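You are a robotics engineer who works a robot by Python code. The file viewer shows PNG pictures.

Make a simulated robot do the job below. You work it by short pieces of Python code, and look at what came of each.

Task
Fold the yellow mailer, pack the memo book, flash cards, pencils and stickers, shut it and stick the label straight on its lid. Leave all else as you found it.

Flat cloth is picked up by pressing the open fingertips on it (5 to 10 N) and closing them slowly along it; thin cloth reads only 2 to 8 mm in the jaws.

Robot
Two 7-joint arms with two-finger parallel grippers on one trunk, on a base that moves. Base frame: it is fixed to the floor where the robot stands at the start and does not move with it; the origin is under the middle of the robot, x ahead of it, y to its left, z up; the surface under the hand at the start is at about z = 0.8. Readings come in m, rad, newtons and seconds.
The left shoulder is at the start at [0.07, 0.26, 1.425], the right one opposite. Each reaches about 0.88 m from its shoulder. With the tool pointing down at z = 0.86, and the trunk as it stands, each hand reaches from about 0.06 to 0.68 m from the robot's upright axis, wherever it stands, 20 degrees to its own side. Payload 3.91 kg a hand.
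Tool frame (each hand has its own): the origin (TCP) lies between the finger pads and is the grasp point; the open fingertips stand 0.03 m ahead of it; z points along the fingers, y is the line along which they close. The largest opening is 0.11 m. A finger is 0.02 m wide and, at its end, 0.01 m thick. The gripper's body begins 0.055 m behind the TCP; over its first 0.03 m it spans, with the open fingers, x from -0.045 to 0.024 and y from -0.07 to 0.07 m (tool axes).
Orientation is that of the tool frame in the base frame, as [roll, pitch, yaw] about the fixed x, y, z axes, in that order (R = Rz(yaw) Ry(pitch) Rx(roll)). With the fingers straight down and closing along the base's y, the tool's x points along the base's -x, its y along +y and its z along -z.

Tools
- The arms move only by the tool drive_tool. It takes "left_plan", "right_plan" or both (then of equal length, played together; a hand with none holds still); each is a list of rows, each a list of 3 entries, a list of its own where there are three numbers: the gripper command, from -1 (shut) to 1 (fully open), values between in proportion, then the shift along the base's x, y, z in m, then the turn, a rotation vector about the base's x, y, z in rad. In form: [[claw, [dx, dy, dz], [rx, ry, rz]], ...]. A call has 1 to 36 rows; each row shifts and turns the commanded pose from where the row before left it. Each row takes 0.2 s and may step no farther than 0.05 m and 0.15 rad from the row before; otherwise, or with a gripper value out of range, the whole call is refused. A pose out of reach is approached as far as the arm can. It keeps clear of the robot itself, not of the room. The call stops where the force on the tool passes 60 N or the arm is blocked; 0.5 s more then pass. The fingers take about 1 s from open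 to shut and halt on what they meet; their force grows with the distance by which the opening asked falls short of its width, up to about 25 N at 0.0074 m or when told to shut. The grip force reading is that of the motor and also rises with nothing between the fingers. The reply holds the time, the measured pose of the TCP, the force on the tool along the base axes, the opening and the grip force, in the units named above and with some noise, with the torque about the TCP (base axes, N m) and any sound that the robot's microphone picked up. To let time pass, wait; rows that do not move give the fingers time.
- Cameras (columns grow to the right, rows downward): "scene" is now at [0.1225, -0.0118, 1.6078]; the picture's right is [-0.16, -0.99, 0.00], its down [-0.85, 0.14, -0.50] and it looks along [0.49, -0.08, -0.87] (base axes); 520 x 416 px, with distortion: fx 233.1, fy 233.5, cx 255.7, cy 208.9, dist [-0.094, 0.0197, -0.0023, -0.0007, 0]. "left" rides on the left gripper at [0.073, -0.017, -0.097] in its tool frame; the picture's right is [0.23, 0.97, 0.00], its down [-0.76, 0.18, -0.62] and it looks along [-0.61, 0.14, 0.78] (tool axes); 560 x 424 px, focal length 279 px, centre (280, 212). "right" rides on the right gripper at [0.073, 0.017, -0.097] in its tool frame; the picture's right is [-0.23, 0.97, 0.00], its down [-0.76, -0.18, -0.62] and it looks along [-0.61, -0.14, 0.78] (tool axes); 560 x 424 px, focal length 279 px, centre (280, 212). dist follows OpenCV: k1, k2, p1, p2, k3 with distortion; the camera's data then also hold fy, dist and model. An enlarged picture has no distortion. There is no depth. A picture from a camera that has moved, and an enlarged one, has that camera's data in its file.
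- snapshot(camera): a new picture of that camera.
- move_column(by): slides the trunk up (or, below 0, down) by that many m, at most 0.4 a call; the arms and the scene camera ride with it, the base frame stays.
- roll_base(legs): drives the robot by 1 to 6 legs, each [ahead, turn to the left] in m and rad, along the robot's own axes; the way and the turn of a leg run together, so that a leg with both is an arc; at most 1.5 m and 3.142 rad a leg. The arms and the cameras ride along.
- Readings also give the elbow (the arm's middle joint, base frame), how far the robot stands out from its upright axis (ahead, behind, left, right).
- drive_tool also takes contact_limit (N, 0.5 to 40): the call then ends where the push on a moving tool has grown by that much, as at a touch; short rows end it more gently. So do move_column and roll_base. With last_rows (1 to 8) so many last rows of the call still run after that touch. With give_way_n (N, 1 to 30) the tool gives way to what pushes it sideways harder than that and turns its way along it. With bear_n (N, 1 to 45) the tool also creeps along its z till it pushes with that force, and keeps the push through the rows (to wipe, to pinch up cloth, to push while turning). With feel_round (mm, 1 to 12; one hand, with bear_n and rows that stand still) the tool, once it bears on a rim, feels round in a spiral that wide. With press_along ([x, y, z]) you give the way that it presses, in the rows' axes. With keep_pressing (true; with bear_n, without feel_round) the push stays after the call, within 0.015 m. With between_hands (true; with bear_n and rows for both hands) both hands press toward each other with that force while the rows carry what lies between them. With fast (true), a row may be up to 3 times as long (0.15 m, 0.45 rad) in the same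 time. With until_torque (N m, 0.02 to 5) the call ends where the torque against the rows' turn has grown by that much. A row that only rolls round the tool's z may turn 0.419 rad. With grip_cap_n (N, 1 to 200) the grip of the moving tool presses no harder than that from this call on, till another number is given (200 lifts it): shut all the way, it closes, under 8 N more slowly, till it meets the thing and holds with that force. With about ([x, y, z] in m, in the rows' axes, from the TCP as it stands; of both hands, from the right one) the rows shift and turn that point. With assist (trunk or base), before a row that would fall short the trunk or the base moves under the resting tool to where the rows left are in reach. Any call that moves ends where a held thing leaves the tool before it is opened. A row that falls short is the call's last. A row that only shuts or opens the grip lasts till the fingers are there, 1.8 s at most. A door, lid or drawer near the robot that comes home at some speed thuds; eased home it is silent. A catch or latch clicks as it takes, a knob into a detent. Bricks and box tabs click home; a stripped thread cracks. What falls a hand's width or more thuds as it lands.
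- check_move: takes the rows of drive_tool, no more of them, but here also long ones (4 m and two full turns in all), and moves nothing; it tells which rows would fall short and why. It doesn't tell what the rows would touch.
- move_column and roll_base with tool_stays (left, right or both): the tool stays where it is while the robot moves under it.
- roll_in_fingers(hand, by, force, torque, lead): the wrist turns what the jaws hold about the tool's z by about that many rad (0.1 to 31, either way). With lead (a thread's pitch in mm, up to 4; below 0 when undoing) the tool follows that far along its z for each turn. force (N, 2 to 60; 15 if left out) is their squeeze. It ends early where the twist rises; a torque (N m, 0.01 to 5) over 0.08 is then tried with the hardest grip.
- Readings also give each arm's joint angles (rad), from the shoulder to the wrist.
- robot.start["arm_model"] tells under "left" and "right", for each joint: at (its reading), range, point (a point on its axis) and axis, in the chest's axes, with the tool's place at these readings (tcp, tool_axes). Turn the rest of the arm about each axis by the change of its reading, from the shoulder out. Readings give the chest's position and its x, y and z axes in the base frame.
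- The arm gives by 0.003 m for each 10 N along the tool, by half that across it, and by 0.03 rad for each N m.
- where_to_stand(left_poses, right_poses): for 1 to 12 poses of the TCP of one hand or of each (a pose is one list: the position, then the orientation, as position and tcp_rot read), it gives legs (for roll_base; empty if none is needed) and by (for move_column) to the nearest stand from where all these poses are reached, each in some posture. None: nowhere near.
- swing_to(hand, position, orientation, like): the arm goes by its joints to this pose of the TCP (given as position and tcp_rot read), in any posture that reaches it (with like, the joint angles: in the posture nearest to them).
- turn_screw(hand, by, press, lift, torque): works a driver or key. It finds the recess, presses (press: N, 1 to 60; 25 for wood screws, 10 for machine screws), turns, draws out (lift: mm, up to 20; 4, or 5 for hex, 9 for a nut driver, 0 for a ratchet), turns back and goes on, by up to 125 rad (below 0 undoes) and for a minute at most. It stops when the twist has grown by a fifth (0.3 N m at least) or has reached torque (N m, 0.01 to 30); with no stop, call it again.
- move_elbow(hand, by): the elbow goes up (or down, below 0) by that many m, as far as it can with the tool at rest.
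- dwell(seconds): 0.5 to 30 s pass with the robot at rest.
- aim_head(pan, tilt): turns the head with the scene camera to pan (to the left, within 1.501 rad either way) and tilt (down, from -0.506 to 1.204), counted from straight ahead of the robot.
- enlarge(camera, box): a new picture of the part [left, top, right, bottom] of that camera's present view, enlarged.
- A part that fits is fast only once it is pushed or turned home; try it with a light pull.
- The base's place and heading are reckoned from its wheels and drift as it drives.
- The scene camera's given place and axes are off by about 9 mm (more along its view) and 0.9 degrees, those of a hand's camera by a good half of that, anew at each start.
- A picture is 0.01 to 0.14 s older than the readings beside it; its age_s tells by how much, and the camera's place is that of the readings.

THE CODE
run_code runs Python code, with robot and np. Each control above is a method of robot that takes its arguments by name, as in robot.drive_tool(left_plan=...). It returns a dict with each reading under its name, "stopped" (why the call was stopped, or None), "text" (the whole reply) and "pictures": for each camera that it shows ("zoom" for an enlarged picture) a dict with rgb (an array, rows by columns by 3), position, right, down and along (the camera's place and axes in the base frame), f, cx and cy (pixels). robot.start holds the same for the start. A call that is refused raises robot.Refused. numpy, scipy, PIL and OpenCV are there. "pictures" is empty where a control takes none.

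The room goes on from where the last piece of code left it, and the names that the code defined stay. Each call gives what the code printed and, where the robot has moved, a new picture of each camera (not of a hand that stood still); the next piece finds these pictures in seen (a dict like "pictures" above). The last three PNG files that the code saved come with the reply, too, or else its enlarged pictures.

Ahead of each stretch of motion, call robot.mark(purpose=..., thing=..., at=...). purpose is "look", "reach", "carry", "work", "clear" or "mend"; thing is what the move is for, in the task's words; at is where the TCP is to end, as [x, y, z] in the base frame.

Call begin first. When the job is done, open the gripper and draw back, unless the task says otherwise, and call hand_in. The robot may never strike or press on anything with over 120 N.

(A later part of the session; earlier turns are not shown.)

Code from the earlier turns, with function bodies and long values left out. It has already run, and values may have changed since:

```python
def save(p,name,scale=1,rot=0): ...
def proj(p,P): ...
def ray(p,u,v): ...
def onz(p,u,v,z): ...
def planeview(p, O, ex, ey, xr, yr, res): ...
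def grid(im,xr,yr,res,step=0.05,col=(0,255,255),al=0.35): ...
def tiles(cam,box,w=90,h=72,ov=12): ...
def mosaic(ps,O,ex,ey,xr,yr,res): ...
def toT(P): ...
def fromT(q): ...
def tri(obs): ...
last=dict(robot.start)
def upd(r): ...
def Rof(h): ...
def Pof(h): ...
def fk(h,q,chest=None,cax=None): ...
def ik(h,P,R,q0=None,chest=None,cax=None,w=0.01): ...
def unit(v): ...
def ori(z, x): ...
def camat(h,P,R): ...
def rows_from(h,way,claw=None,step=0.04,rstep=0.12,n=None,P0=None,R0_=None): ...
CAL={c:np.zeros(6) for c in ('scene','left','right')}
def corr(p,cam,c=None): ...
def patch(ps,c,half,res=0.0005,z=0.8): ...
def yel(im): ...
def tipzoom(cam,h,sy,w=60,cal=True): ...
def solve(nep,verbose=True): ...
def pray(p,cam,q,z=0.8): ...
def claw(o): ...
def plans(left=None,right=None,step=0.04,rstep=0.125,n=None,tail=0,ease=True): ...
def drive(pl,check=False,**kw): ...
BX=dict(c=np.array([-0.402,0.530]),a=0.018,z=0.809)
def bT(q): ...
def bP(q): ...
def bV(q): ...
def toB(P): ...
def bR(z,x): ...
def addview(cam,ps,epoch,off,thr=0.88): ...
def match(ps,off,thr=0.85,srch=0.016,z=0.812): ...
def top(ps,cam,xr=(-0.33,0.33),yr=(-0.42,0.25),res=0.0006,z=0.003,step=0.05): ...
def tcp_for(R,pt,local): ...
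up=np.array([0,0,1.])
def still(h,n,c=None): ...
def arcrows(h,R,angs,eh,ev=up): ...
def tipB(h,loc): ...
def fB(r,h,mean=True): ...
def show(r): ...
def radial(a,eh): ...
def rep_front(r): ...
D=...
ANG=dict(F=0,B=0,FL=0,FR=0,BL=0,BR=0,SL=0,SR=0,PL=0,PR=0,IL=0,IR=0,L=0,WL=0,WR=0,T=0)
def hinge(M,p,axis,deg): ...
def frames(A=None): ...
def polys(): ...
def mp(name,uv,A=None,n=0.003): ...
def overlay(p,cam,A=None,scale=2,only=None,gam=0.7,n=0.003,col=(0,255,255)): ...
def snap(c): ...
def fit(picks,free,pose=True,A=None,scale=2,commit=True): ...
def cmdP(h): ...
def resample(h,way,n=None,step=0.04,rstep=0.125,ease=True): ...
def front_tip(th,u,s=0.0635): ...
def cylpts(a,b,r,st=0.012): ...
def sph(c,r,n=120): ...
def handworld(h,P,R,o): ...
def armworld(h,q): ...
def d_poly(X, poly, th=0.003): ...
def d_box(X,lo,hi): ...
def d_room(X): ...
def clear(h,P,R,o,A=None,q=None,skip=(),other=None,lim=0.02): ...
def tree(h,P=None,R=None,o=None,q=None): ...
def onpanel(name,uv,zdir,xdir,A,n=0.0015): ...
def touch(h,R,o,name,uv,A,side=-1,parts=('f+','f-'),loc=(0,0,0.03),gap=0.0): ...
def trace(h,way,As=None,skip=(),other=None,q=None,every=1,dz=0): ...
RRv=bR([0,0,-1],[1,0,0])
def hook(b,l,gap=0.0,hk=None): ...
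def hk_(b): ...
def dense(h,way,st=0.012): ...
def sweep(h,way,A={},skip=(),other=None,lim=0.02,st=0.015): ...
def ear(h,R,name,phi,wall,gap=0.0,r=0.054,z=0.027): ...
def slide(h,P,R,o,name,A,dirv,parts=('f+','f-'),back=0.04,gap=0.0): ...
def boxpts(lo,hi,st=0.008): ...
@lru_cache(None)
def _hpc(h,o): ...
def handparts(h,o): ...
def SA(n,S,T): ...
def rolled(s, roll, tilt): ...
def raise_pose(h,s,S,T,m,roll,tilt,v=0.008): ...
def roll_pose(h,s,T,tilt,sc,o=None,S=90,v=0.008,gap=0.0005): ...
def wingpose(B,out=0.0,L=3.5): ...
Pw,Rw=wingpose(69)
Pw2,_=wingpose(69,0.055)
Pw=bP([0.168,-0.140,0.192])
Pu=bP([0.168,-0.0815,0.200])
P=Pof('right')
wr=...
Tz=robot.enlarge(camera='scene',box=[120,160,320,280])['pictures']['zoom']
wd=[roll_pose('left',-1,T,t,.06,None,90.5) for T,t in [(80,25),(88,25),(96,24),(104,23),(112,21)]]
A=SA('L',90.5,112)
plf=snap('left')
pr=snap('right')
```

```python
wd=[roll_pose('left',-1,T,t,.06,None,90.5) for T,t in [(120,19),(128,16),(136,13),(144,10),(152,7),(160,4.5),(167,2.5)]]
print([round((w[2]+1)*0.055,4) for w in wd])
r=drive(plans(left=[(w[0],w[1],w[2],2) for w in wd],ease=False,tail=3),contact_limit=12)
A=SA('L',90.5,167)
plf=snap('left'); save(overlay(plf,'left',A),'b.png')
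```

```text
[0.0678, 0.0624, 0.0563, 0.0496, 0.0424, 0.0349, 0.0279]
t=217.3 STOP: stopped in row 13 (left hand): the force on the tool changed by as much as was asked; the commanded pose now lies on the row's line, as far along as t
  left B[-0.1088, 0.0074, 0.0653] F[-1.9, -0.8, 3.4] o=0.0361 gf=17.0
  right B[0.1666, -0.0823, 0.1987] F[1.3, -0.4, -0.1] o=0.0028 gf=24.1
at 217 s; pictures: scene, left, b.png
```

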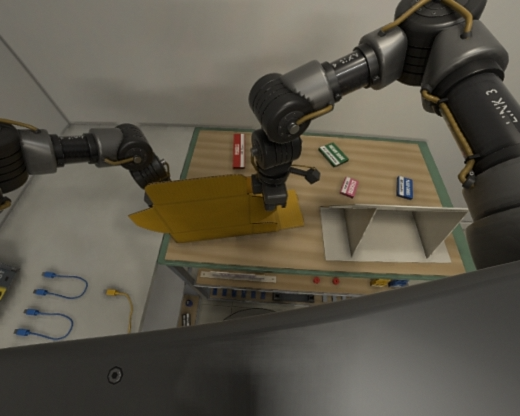

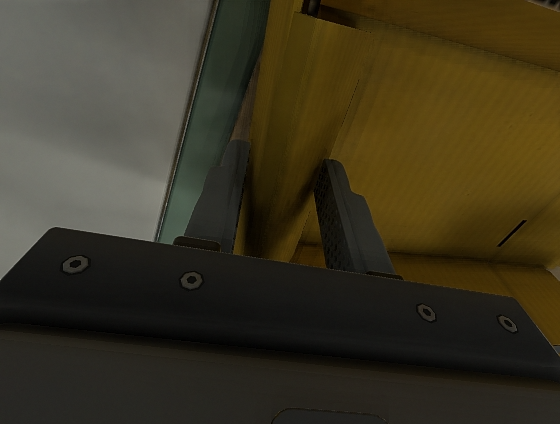

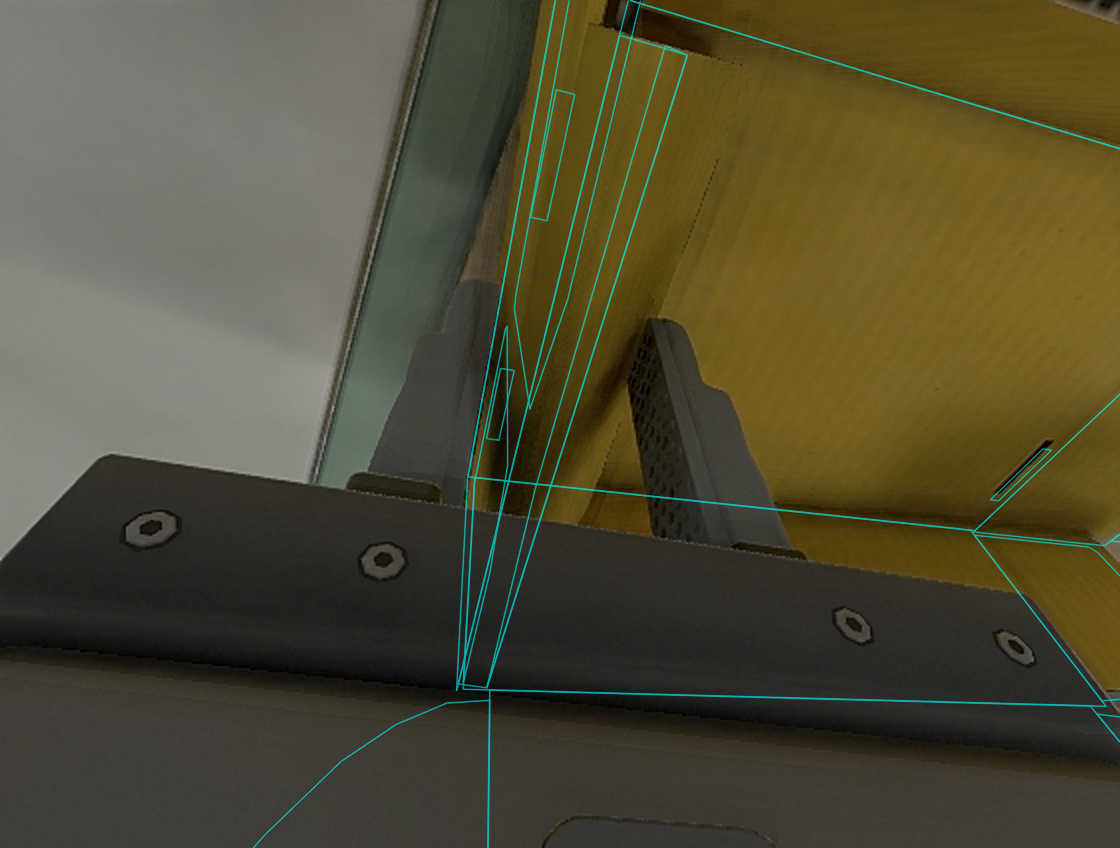

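```python
z=robot.enlarge(camera='left',box=[240,0,440,152])['pictures']['zoom']
im=np.clip((z['rgb'].astype(float))*2.2,0,255).astype('u1'); save(im,'a.png',2)
z2=dict(z); z2['rgb']=im; save(overlay(z2,'left',SA('L',90.5,159),gam=1,only=['base','SL','PL','IL','FL','F']),'b.png')
print(r['text'])
```

```text
clock: 217.3
left_position: [0.6979, 0.1655, 0.8743]
left_tcp_rot: [3.06, 0.001, -0.454]
left_ft_force: [0.1, 2.1, 3.4]
left_ft_torque: [0.1, -0.12, -0.01]
left_opening: 0.0361
left_gripper_force: 17.0
left_joint angles: [1.443, 0.398, -2.025, 1.534, -0.99, -0.061, -0.463]
left_elbow: [0.6932, 0.3879, 1.2535]
right_position: [0.4948, -0.041, 1.0077]
right_tcp_rot: [-3.138, -0.005, -2.029]
right_ft_force: [-1.0, -1.0, -0.1]
right_ft_torque: [0.01, -0.08, -0.02]
right_opening: 0.0028
right_gripper_force: 24.1
right_joint angles: [1.735, 0.195, -1.965, 2.025, -1.182, -0.012, 1.824]
right_elbow: [0.4233, -0.2462, 1.3633]
left joints allow a turn about the tool's z of: [2.793, -3.665]
trunk travel left (down, up): [-0.825, 0.115]
robot x, y, heading: [0.1505, 0.2194, -0.434]
stands out: [0.624, 0.284, 0.461, 0.379]
chest position: [0.1479, 0.2188, 1.3149]
chest axes: [[0.9083, -0.4182, 0.0003], [0.4182, 0.9083, 0.0003], [-0.0004, -0.0001, 1.0]]
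head pan, tilt: [-0.162, 1.045]
stopped in row 13 (left hand): the force on the tool changed by as much as was asked; the commanded pose now lies on the row's line, as far along as the tool got
at 217 s; pictures: a.png, b.png
```

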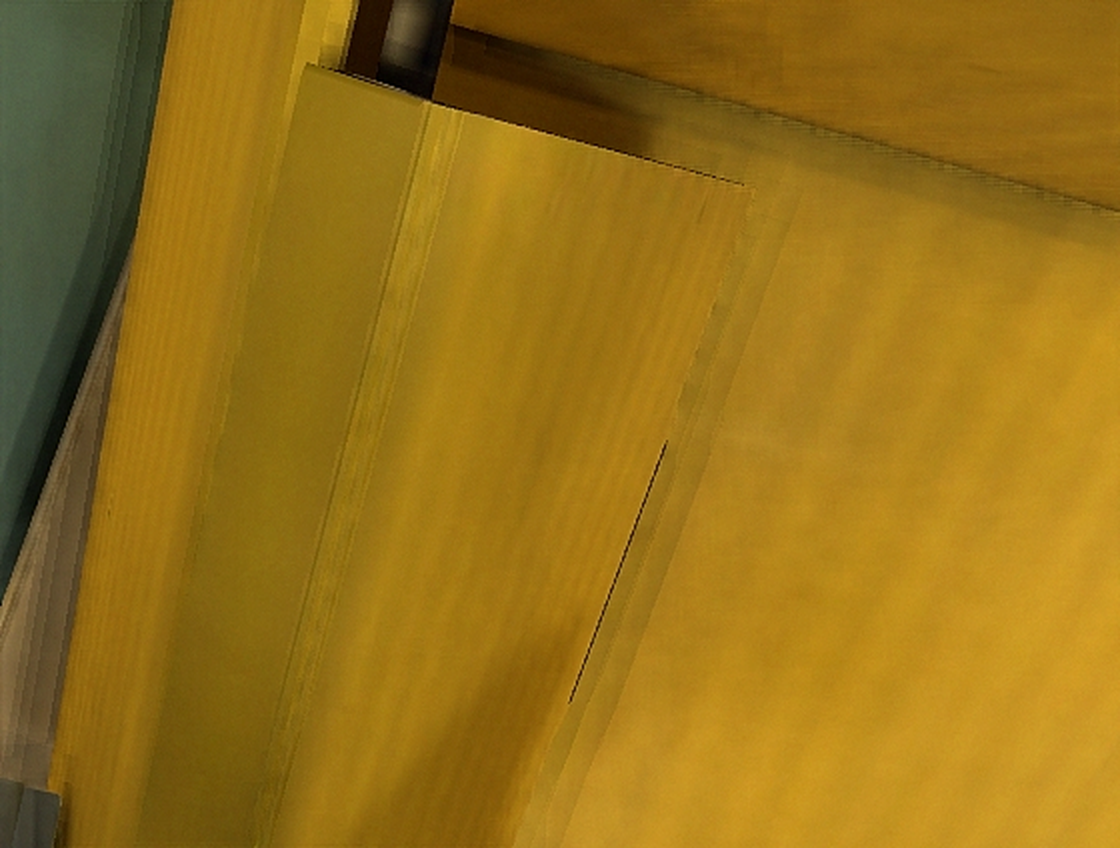

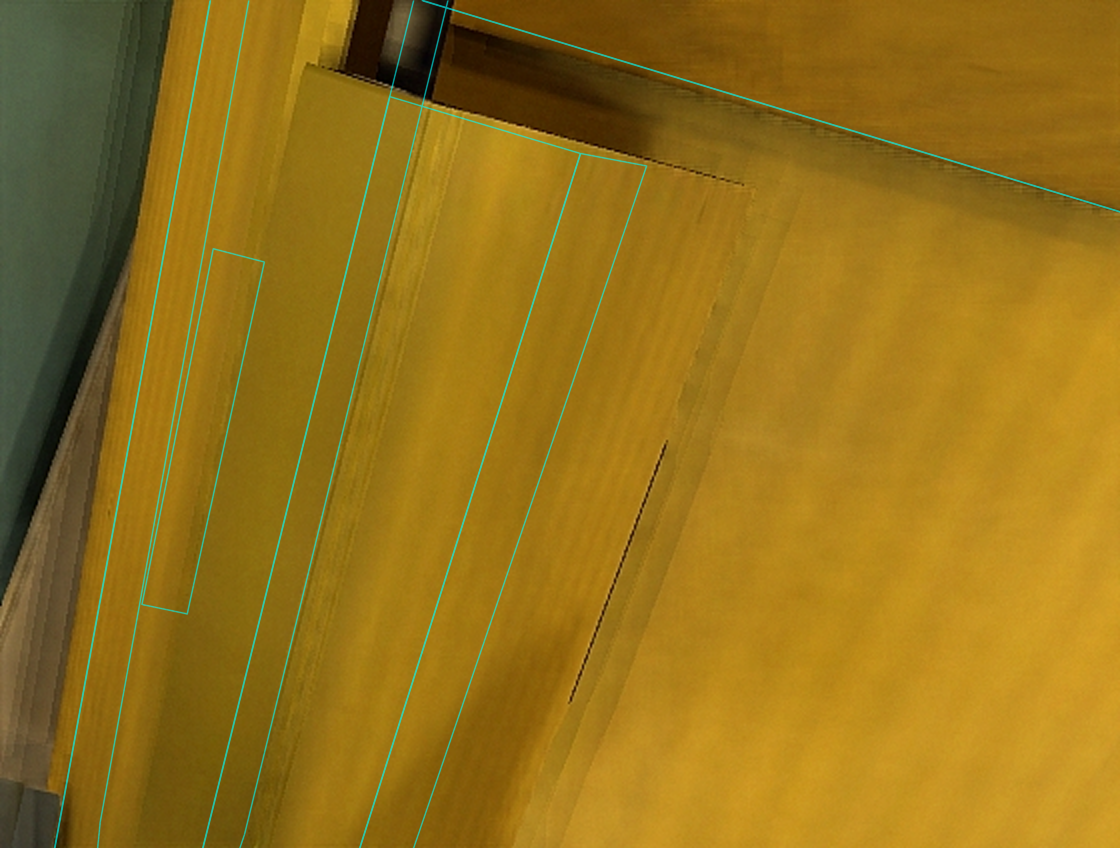

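```python
u1=D['us']+D['Ho']; u2=u1+D['sp']
CAL['left'][1]+=0.002
pk=[(z,'left','PL',(-u1,0.076),(308,65),0),(z,'left','PL',(-u2,0.076),(430,102),0),(z,'left','IL',(-u2,0.076),(461,110),0),(z,'left','IL',(-0.2935,0.073),(748,186),0),
    (z,'left','IL',(-0.2935,0.054),(667,441),0),(z,'left','IL',(-0.2935,0.030),(570,704),0)]
fit(pk,['SL','PL','IL'],pose=False,A=SA('L',90,160),commit=False)
fit(pk[:4],['SL','PL','IL'],pose=False,A=SA('L',90,160),commit=False)
Tz=robot.enlarge(camera='scene',box=[120,150,240,246])['pictures']['zoom']; save(overlay(Tz,'scene',{'SL':90,'PL':50,'IL':110}),'c.png')
plf=snap('left'); im=dict(plf); im['rgb']=np.clip(plf['rgb']*2.0,0,255).astype('u1'); save(overlay(im,'left',{'SL':90,'PL':50,'IL':110},gam=1,n=0,only=['SL','PL','IL','FL','F']),'b.png')
```

```text
shift mm [0. 0.] turn deg 0.00 {'SL': 86.6, 'PL': 116.1, 'IL': 36.2} res [1.8 1.5 1.6 1.3 1.4 2. ]
shift mm [0. 0.] turn deg 0.00 {'SL': 86.9, 'PL': 125.8, 'IL': 26.4} res [1.5 1.6 1.8 1.1]
at 217 s; pictures: c.png, b.png
```

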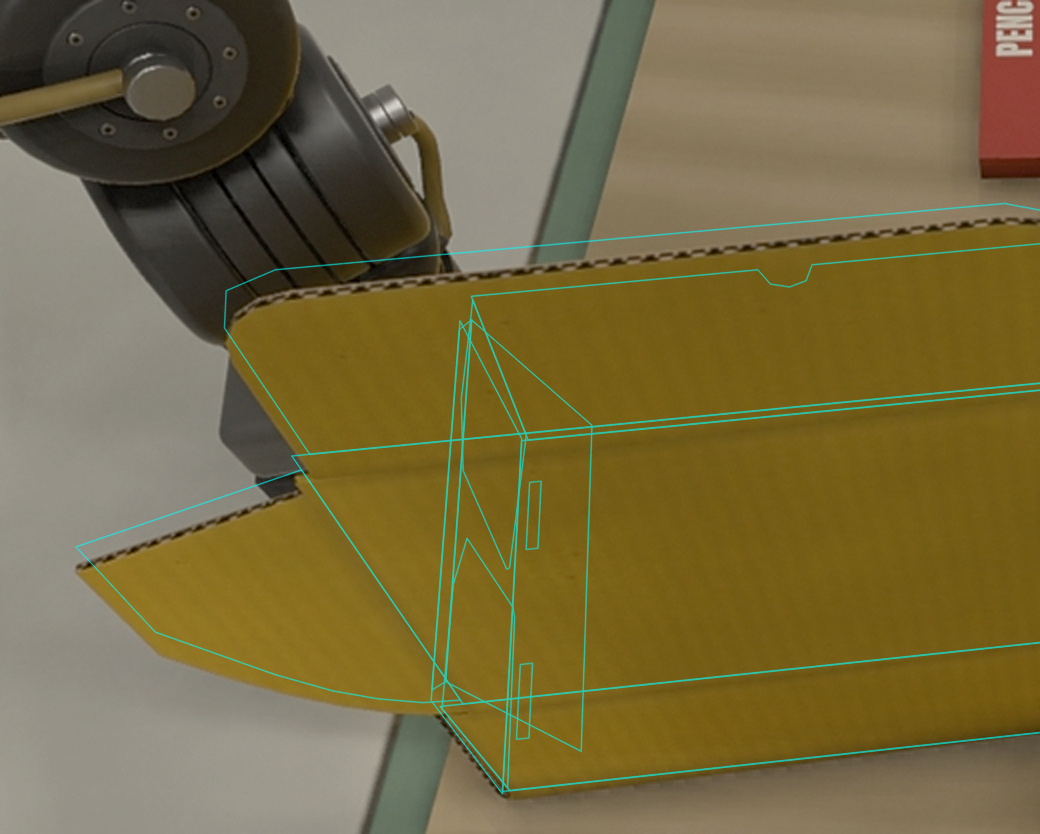

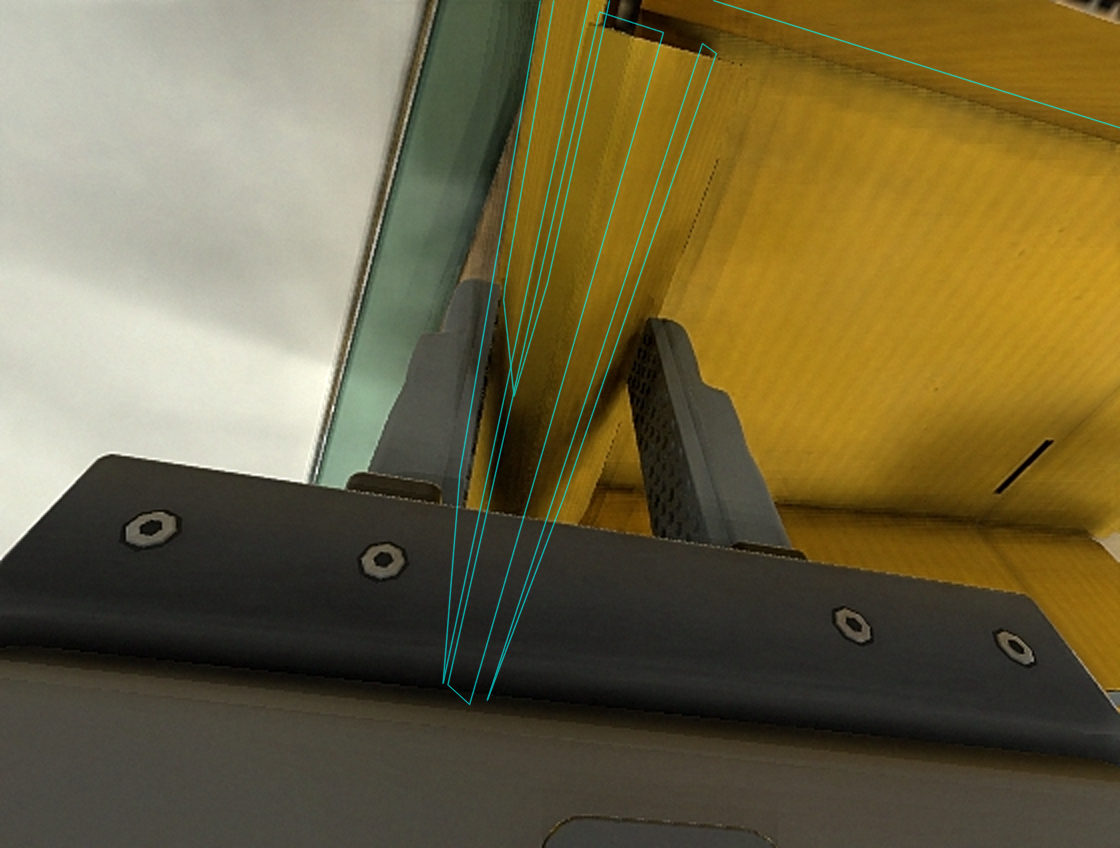

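```python
pr=snap('right'); A={'SL':90,'PL':50,'IL':110}
zr=robot.enlarge(camera='right',box=[50,40,310,290])['pictures']['zoom']; save(overlay(zr,'right',A),'a.png')
z3=robot.enlarge(camera='left',box=[270,0,364,71])['pictures']['zoom']
save(np.clip((z3['rgb'].astype(float)/255)**0.6*330,0,255).astype('u1'),'b.png',2)
print(tipB('left',[0.073,-0.017,-0.097]))
```

```text
[-0.134  0.08   0.161]
at 217 s; pictures: a.png, b.png
```

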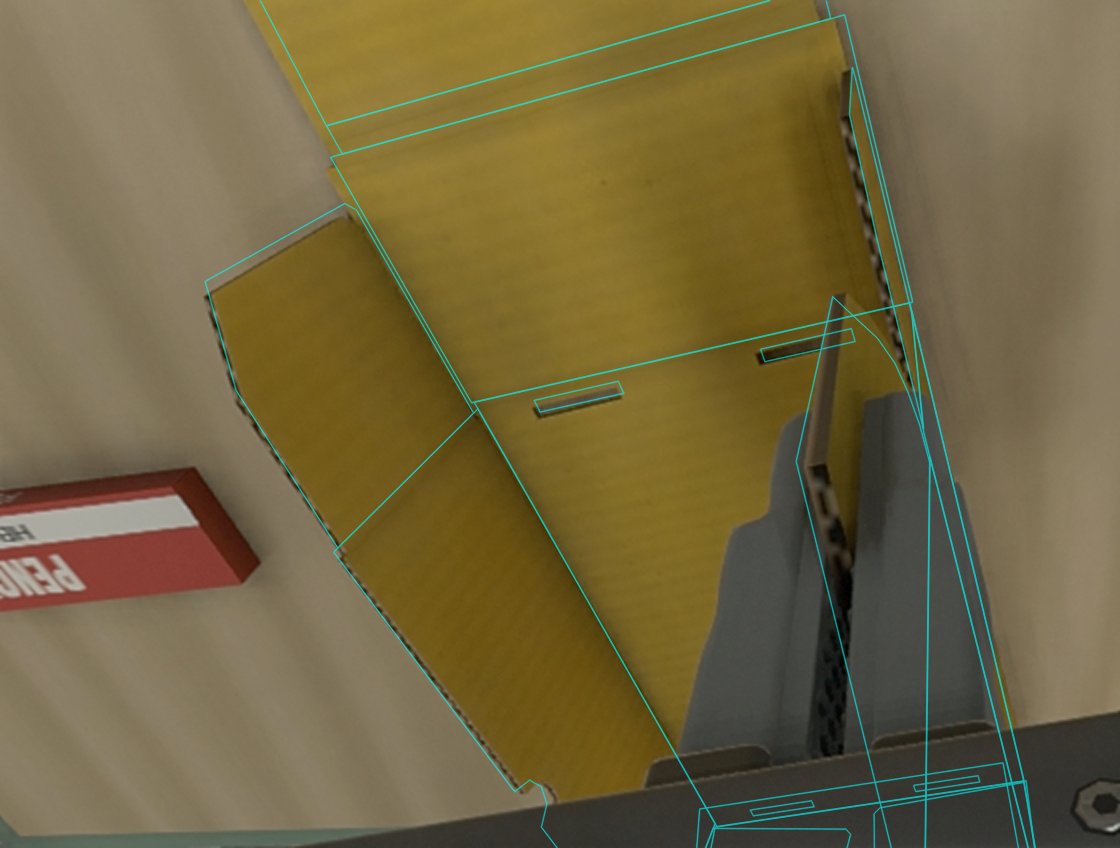

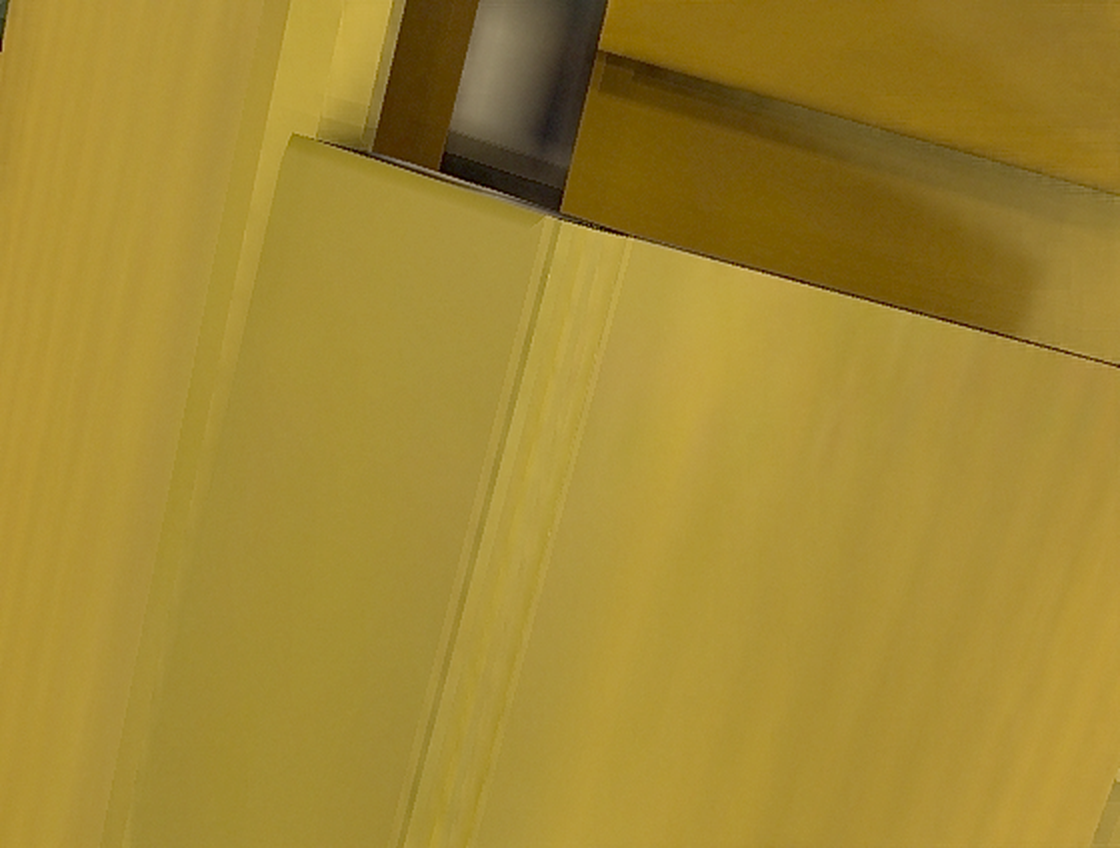

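```python
BX['c']=bT([-0.003,0.0015,0])[:2]
P=Pof('left')
r=drive(plans(left=[(P+bV([-0.002,0,-0.002]),rolled(-1,90,2.5),claw(0.026),4)],ease=False,tail=5))
plf=snap('left'); im=dict(plf); im['rgb']=np.clip(plf['rgb']*2.0,0,255).astype('u1'); save(im,'b.png',2)
```

```text
t=219.2
  left B[-0.1082, 0.0054, 0.0642] F[-2.6, 1.8, 4.2] o=0.0282 gf=8.5
  right B[0.1693, -0.084, 0.1988] F[1.4, -1.2, 0.6] o=0.0028 gf=25.2
at 219 s; pictures: scene, left, b.png
```

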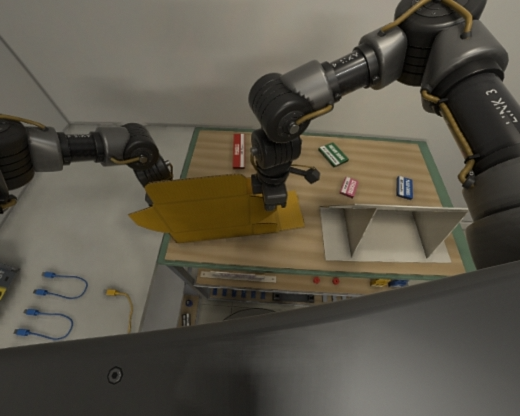

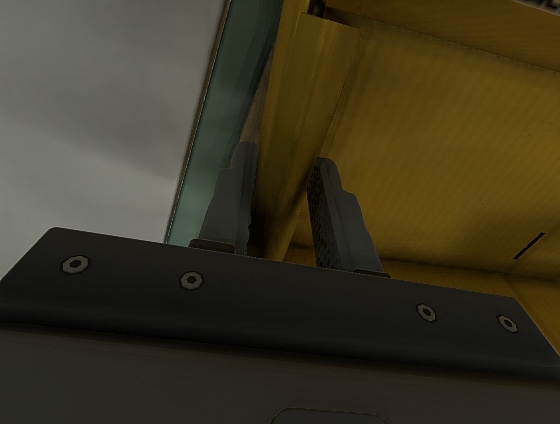

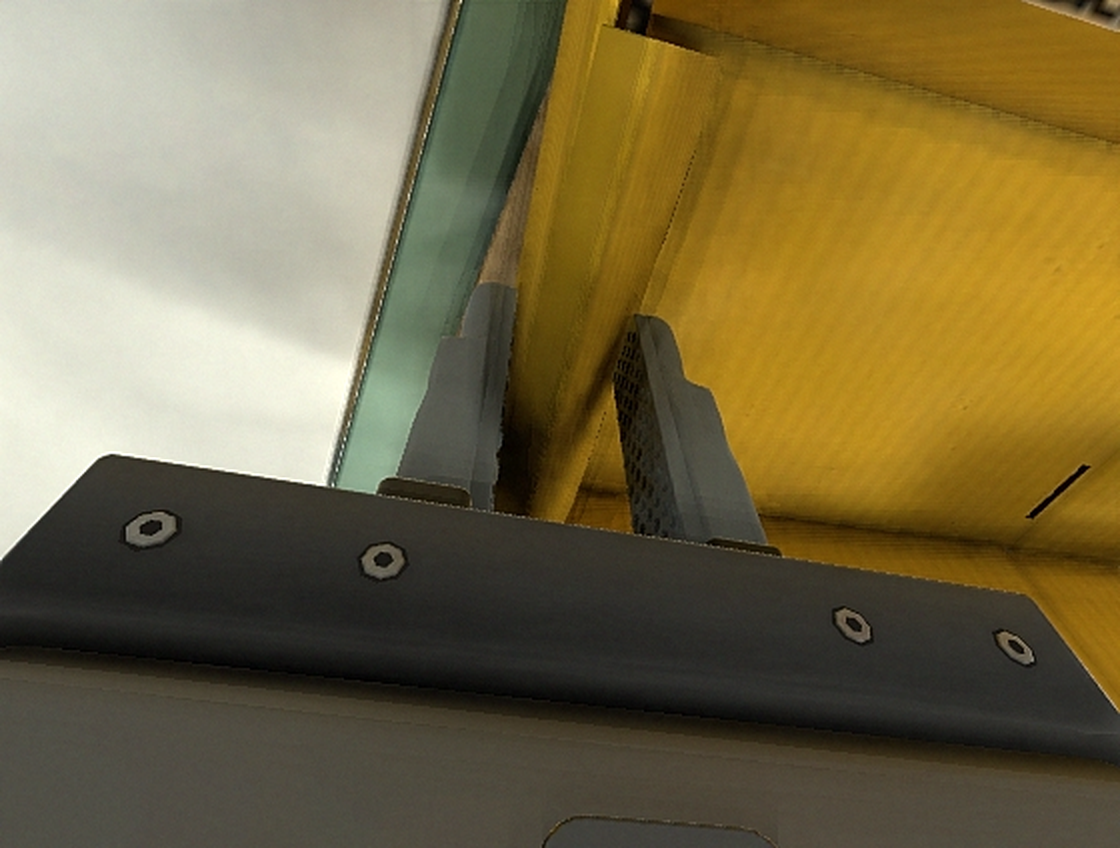

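```python
import inspect
pl_=snap('left'); pr_=snap('right'); ps_=snap('scene')
save(pl_,'l.png',2); save(pr_,'r.png',2); save(ps_,'s.png',2)
print(last['text'] if 'text' in last else last.keys())
```

```text
clock: 219.2
left_position: [0.6985, 0.1678, 0.8732]
left_tcp_rot: [3.113, -0.003, -0.468]
left_ft_force: [1.9, 2.8, 4.4]
left_mean force: [2.75, 1.55, 4.16]
left_ft_torque: [0.13, -0.14, 0.06]
left_opening: 0.0282
left_gripper_force: 8.5
left_joint angles: [1.45, 0.367, -2.04, 1.529, -1.026, -0.08, -0.443]
left_elbow: [0.6909, 0.3774, 1.2601]
right_position: [0.4947, -0.0407, 1.0078]
right_tcp_rot: [3.14, -0.003, -2.028]
right_ft_force: [-2.4, -1.4, 0.4]
right_mean force: [-1.72, -0.72, 0.63]
right_ft_torque: [0.0, 0.12, 0.03]
right_opening: 0.0028
right_gripper_force: 25.2
right_joint angles: [1.733, 0.197, -1.963, 2.023, -1.18, -0.007, 1.819]
right_elbow: [0.4225, -0.2441, 1.3658]
left joints allow a turn about the tool's z of: [2.793, -3.665]
trunk travel left (down, up): [-0.825, 0.115]
robot x, y, heading: [0.1505, 0.2194, -0.434]
stands out: [0.623, 0.284, 0.45, 0.379]
chest position: [0.1482, 0.2191, 1.3149]
chest axes: [[0.9083, -0.4183, 0.0002], [0.4183, 0.9083, -0.0001], [-0.0001, 0.0001, 1.0]]
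head pan, tilt: [-0.162, 1.045]
at 219 s; pictures: l.png, r.png, s.png
```

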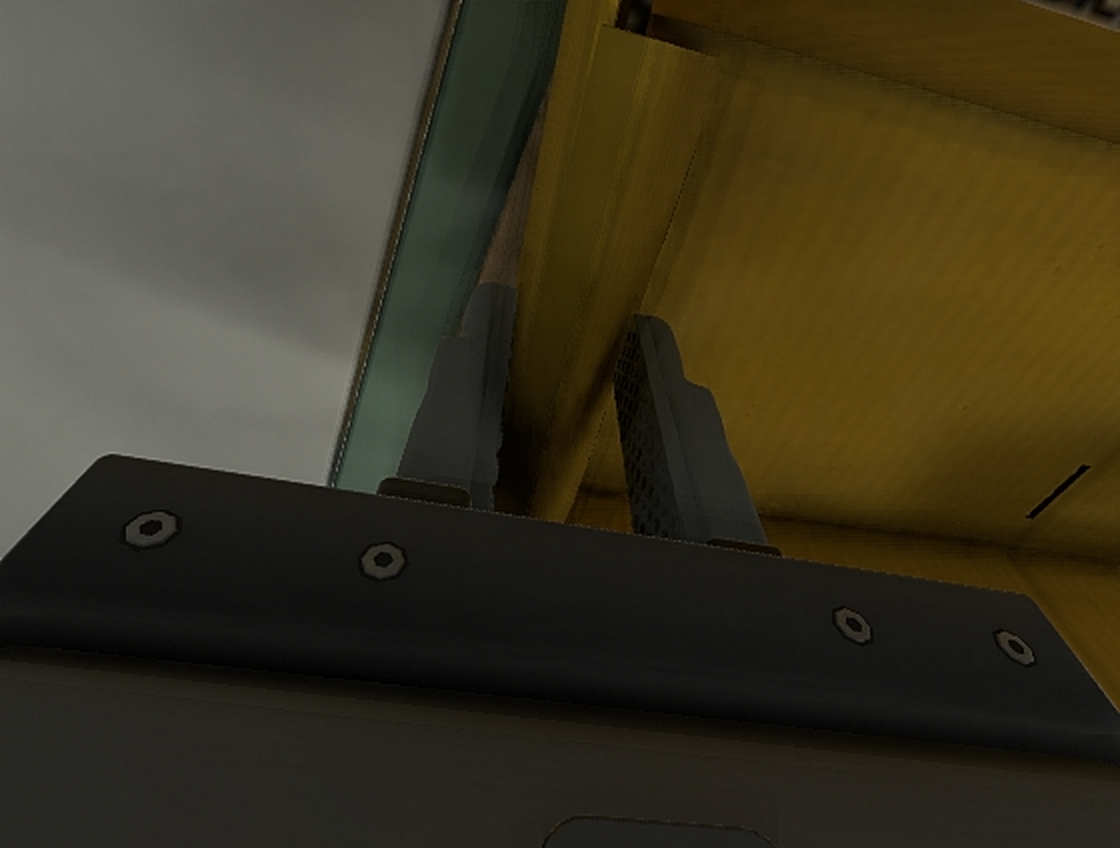

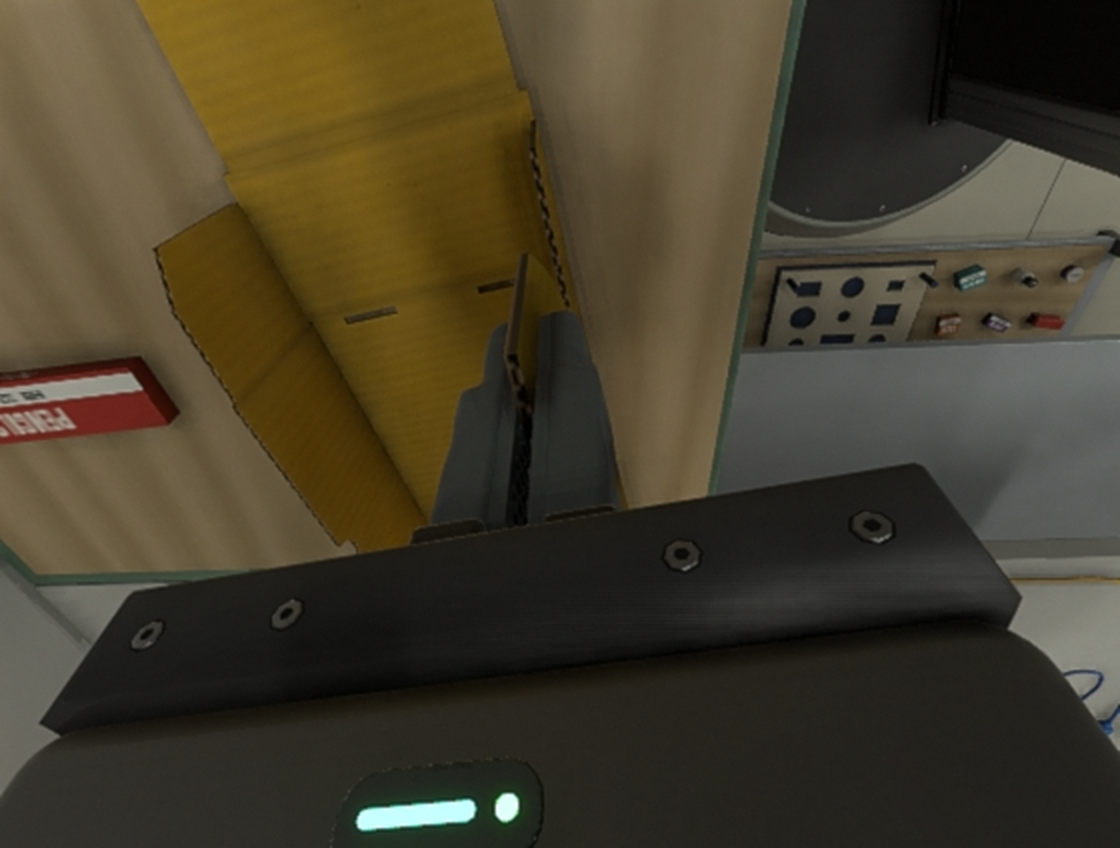

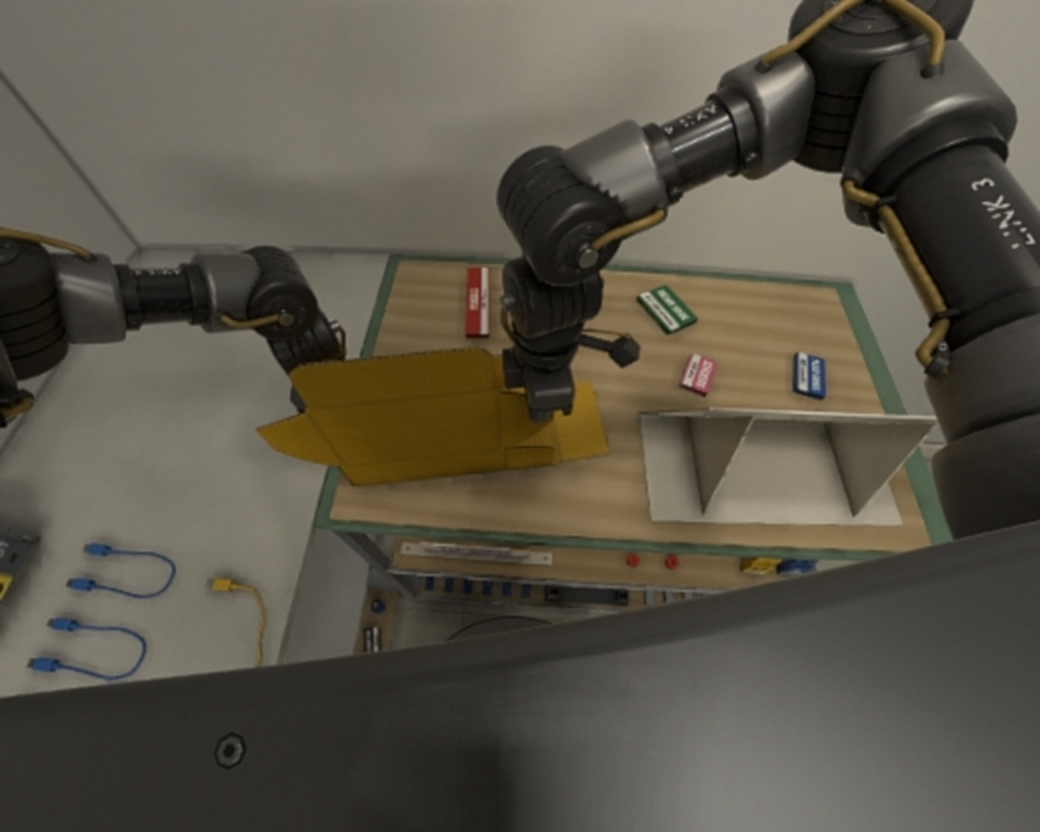

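```python
R0=Rof('left')
for T in (170,175,180):
    w=roll_pose('left',-1,T,0,0.055); print(T,toB(w[0]),(w[2]+1)*0.055)
robot.mark(purpose='work',thing='yellow mailer, left side wall',at=bP([-0.118,0.005,0.055]).tolist())
r=drive(plans(left=[(bP([-0.113,0.005,0.059]),R0,claw(0.018),2),(bP([-0.118,0.005,0.055]),R0,claw(0.006),3)],tail=3))
save(r['pictures']['left'],'l.png',2)
```

```text
170 [-0.115  0.008  0.064] 0.023974630615451815
175 [-0.117  0.008  0.063] 0.01927453571805139
180 [-0.119  0.008  0.062] 0.014500000000000143
t=221.1
  left B[-0.1158, 0.0066, 0.0621] F[0.1, 2.8, 13.5] o=0.0099 gf=13.9
  right B[0.1694, -0.0844, 0.1989] F[-0.7, -0.4, 0.3] o=0.0028 gf=25.1
Traceback (most recent call last):
  File "code87", line 7, in <module>
    save(r['pictures']['left'],'l.png',2)
         ~~~~~~~~~~~~~^^^^^^^^
KeyError: 'left'
at 221 s; pictures: scene, left
```

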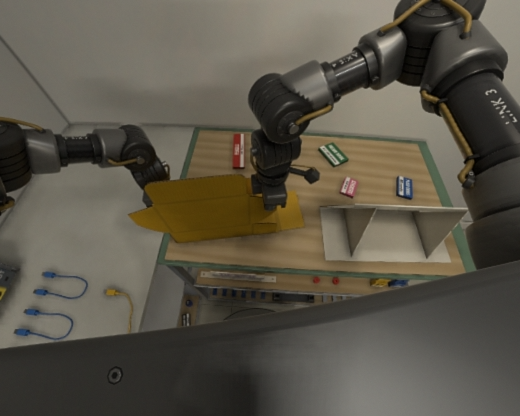

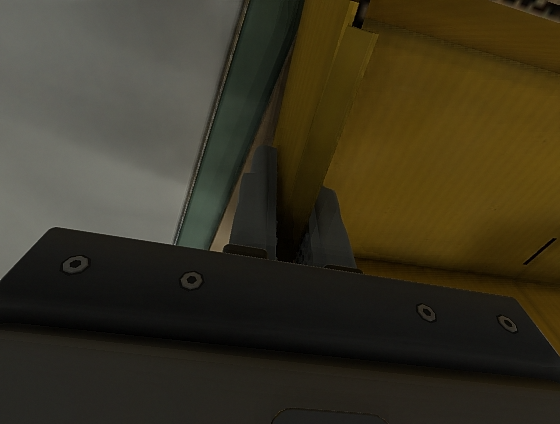

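```python
print(r['text'])
pl_=snap('left'); 
def gam(p,g=0.6): return (255*((p['rgb'] if isinstance(p,dict) else p)/255.)**g).astype('u1')
save(gam(pl_),'l.png',2)
z=robot.enlarge(camera='left',box=[290,0,430,106])['pictures']['zoom']; save(gam(z,0.5),'z.png',1.5)
```

```text
clock: 221.1
left_position: [0.703, 0.1741, 0.8711]
left_tcp_rot: [3.114, -0.002, -0.464]
left_ft_force: [2.4, -1.6, 12.8]
left_mean force: [2.48, -1.39, 13.46]
left_ft_torque: [0.44, -0.13, 0.08]
left_opening: 0.0099
left_gripper_force: 13.9
left_joint angles: [1.445, 0.382, -2.046, 1.522, -1.019, -0.082, -0.461]
left_elbow: [0.6936, 0.3797, 1.2563]
right_position: [0.4943, -0.0406, 1.0079]
right_tcp_rot: [-3.141, -0.003, -2.03]
right_ft_force: [0.5, 0.9, 1.0]
right_mean force: [-0.09, 0.78, 0.25]
right_ft_torque: [0.0, 0.1, 0.08]
right_opening: 0.0028
right_gripper_force: 25.1
right_joint angles: [1.733, 0.194, -1.963, 2.023, -1.182, -0.009, 1.82]
right_elbow: [0.4215, -0.2443, 1.3654]
left joints allow a turn about the tool's z of: [2.618, -3.665]
trunk travel left (down, up): [-0.825, 0.115]
robot x, y, heading: [0.1505, 0.2194, -0.434]
stands out: [0.623, 0.284, 0.455, 0.379]
chest position: [0.1463, 0.2189, 1.3151]
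chest axes: [[0.9082, -0.4185, 0.0008], [0.4185, 0.9082, 0.0004], [-0.0009, -0.0001, 1.0]]
head pan, tilt: [-0.162, 1.045]
at 221 s; pictures: l.png, z.png
```

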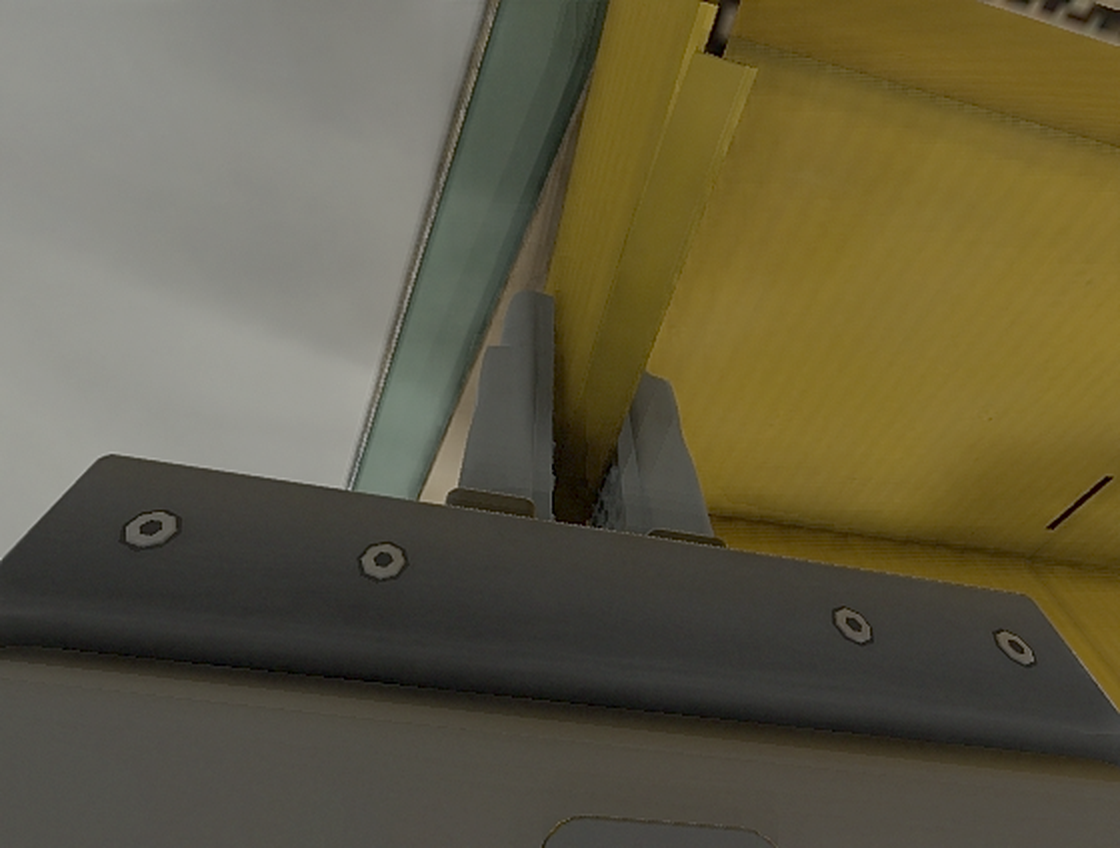

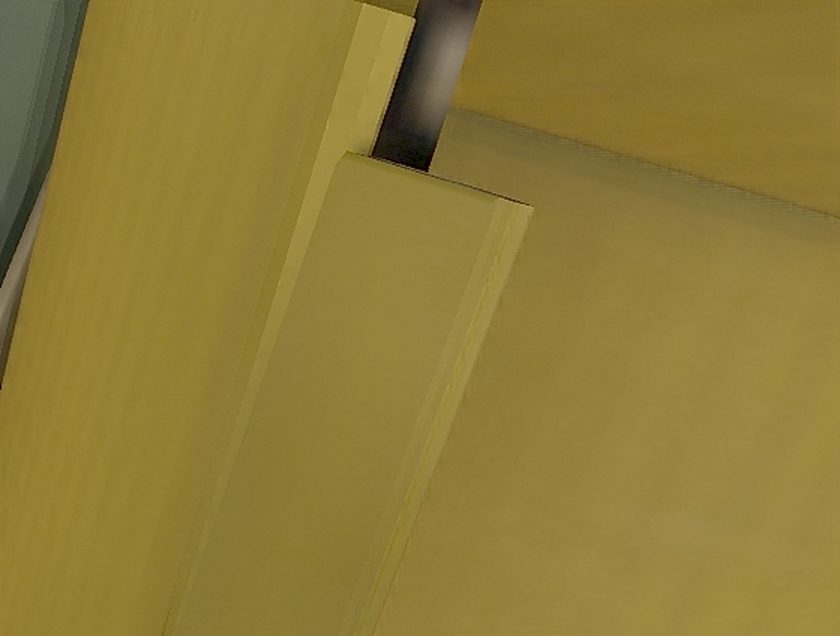

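```python
Q=polys()
for k in ('F','FL','BL','SL','PL','IL','WL','T','L','B'): print(k,np.round(np.array(Q[k]),4).tolist())
pr_=snap('right')
A={'PL':55,'IL':125,'SL':90,'F':81}
save(overlay(pr_,'right',A),'r.png'); save(overlay(pl_,'left',A,only=('SL','PL','IL','B','base')),'l.png')
hp=handparts('left',0.01); print({k:(v.min(0).round(3).tolist(),v.max(0).round(3).tolist()) for k,v in hp.items()})
```

```text
F [[-0.1205, 0.079], [0.1205, 0.079], [0.1205, 0.1615], [0.0105, 0.1615], [0.007, 0.1535], [0.0, 0.151], [-0.007, 0.1535], [-0.0105, 0.1615], [-0.1205, 0.1615]]
FL [[-0.1205, 0.082], [-0.192, 0.082], [-0.195, 0.085], [-0.195, 0.1435], [-0.17, 0.1555], [-0.1205, 0.1595]]
BL [[-0.1205, -0.082], [-0.192, -0.082], [-0.195, -0.085], [-0.195, -0.1435], [-0.17, -0.1555], [-0.1205, -0.1595]]
SL [[-0.1232, -0.08], [-0.207, -0.08], [-0.207, 0.08], [-0.1232, 0.08]]
PL [[-0.207, -0.076], [-0.215, -0.076], [-0.215, 0.076], [-0.207, 0.076]]
IL [[-0.215, -0.076], [-0.2935, -0.073], [-0.2935, 0.073], [-0.215, 0.076]]
WL [[-0.1128, -0.1645], [-0.1248, -0.1655], [-0.1378, -0.1715], [-0.1498, -0.1805], [-0.1628, -0.1955], [-0.1858, -0.2295], [-0.1858, -0.281], [-0.1128, -0.308]]
T [[-0.108, -0.315], [0.108, -0.315], [0.108, -0.372], [0.102, -0.386], [0.088, -0.392], [-0.088, -0.392], [-0.102, -0.386], [-0.108, -0.372]]
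L [[-0.1128, -0.1615], [0.1128, -0.1615], [0.1128, -0.315], [-0.1128, -0.315]]
B [[-0.1205, -0.079], [0.1205, -0.079], [0.1205, -0.1615], [-0.1205, -0.1615]]
{'f+': ([-0.012, 0.002, -0.056], [0.012, 0.025, 0.03]), 'f-': ([-0.012, -0.025, -0.056], [0.012, -0.002, 0.03]), 'body': ([-0.045, -0.066, -0.115], [0.024, 0.066, -0.055]), 'cam': ([0.032, -0.043, -0.134], [0.105, 0.005, -0.084]), 'wrist': ([-0.058, -0.058, -0.248], [0.058, 0.058, -0.1])}
at 221 s; pictures: r.png, l.png
```

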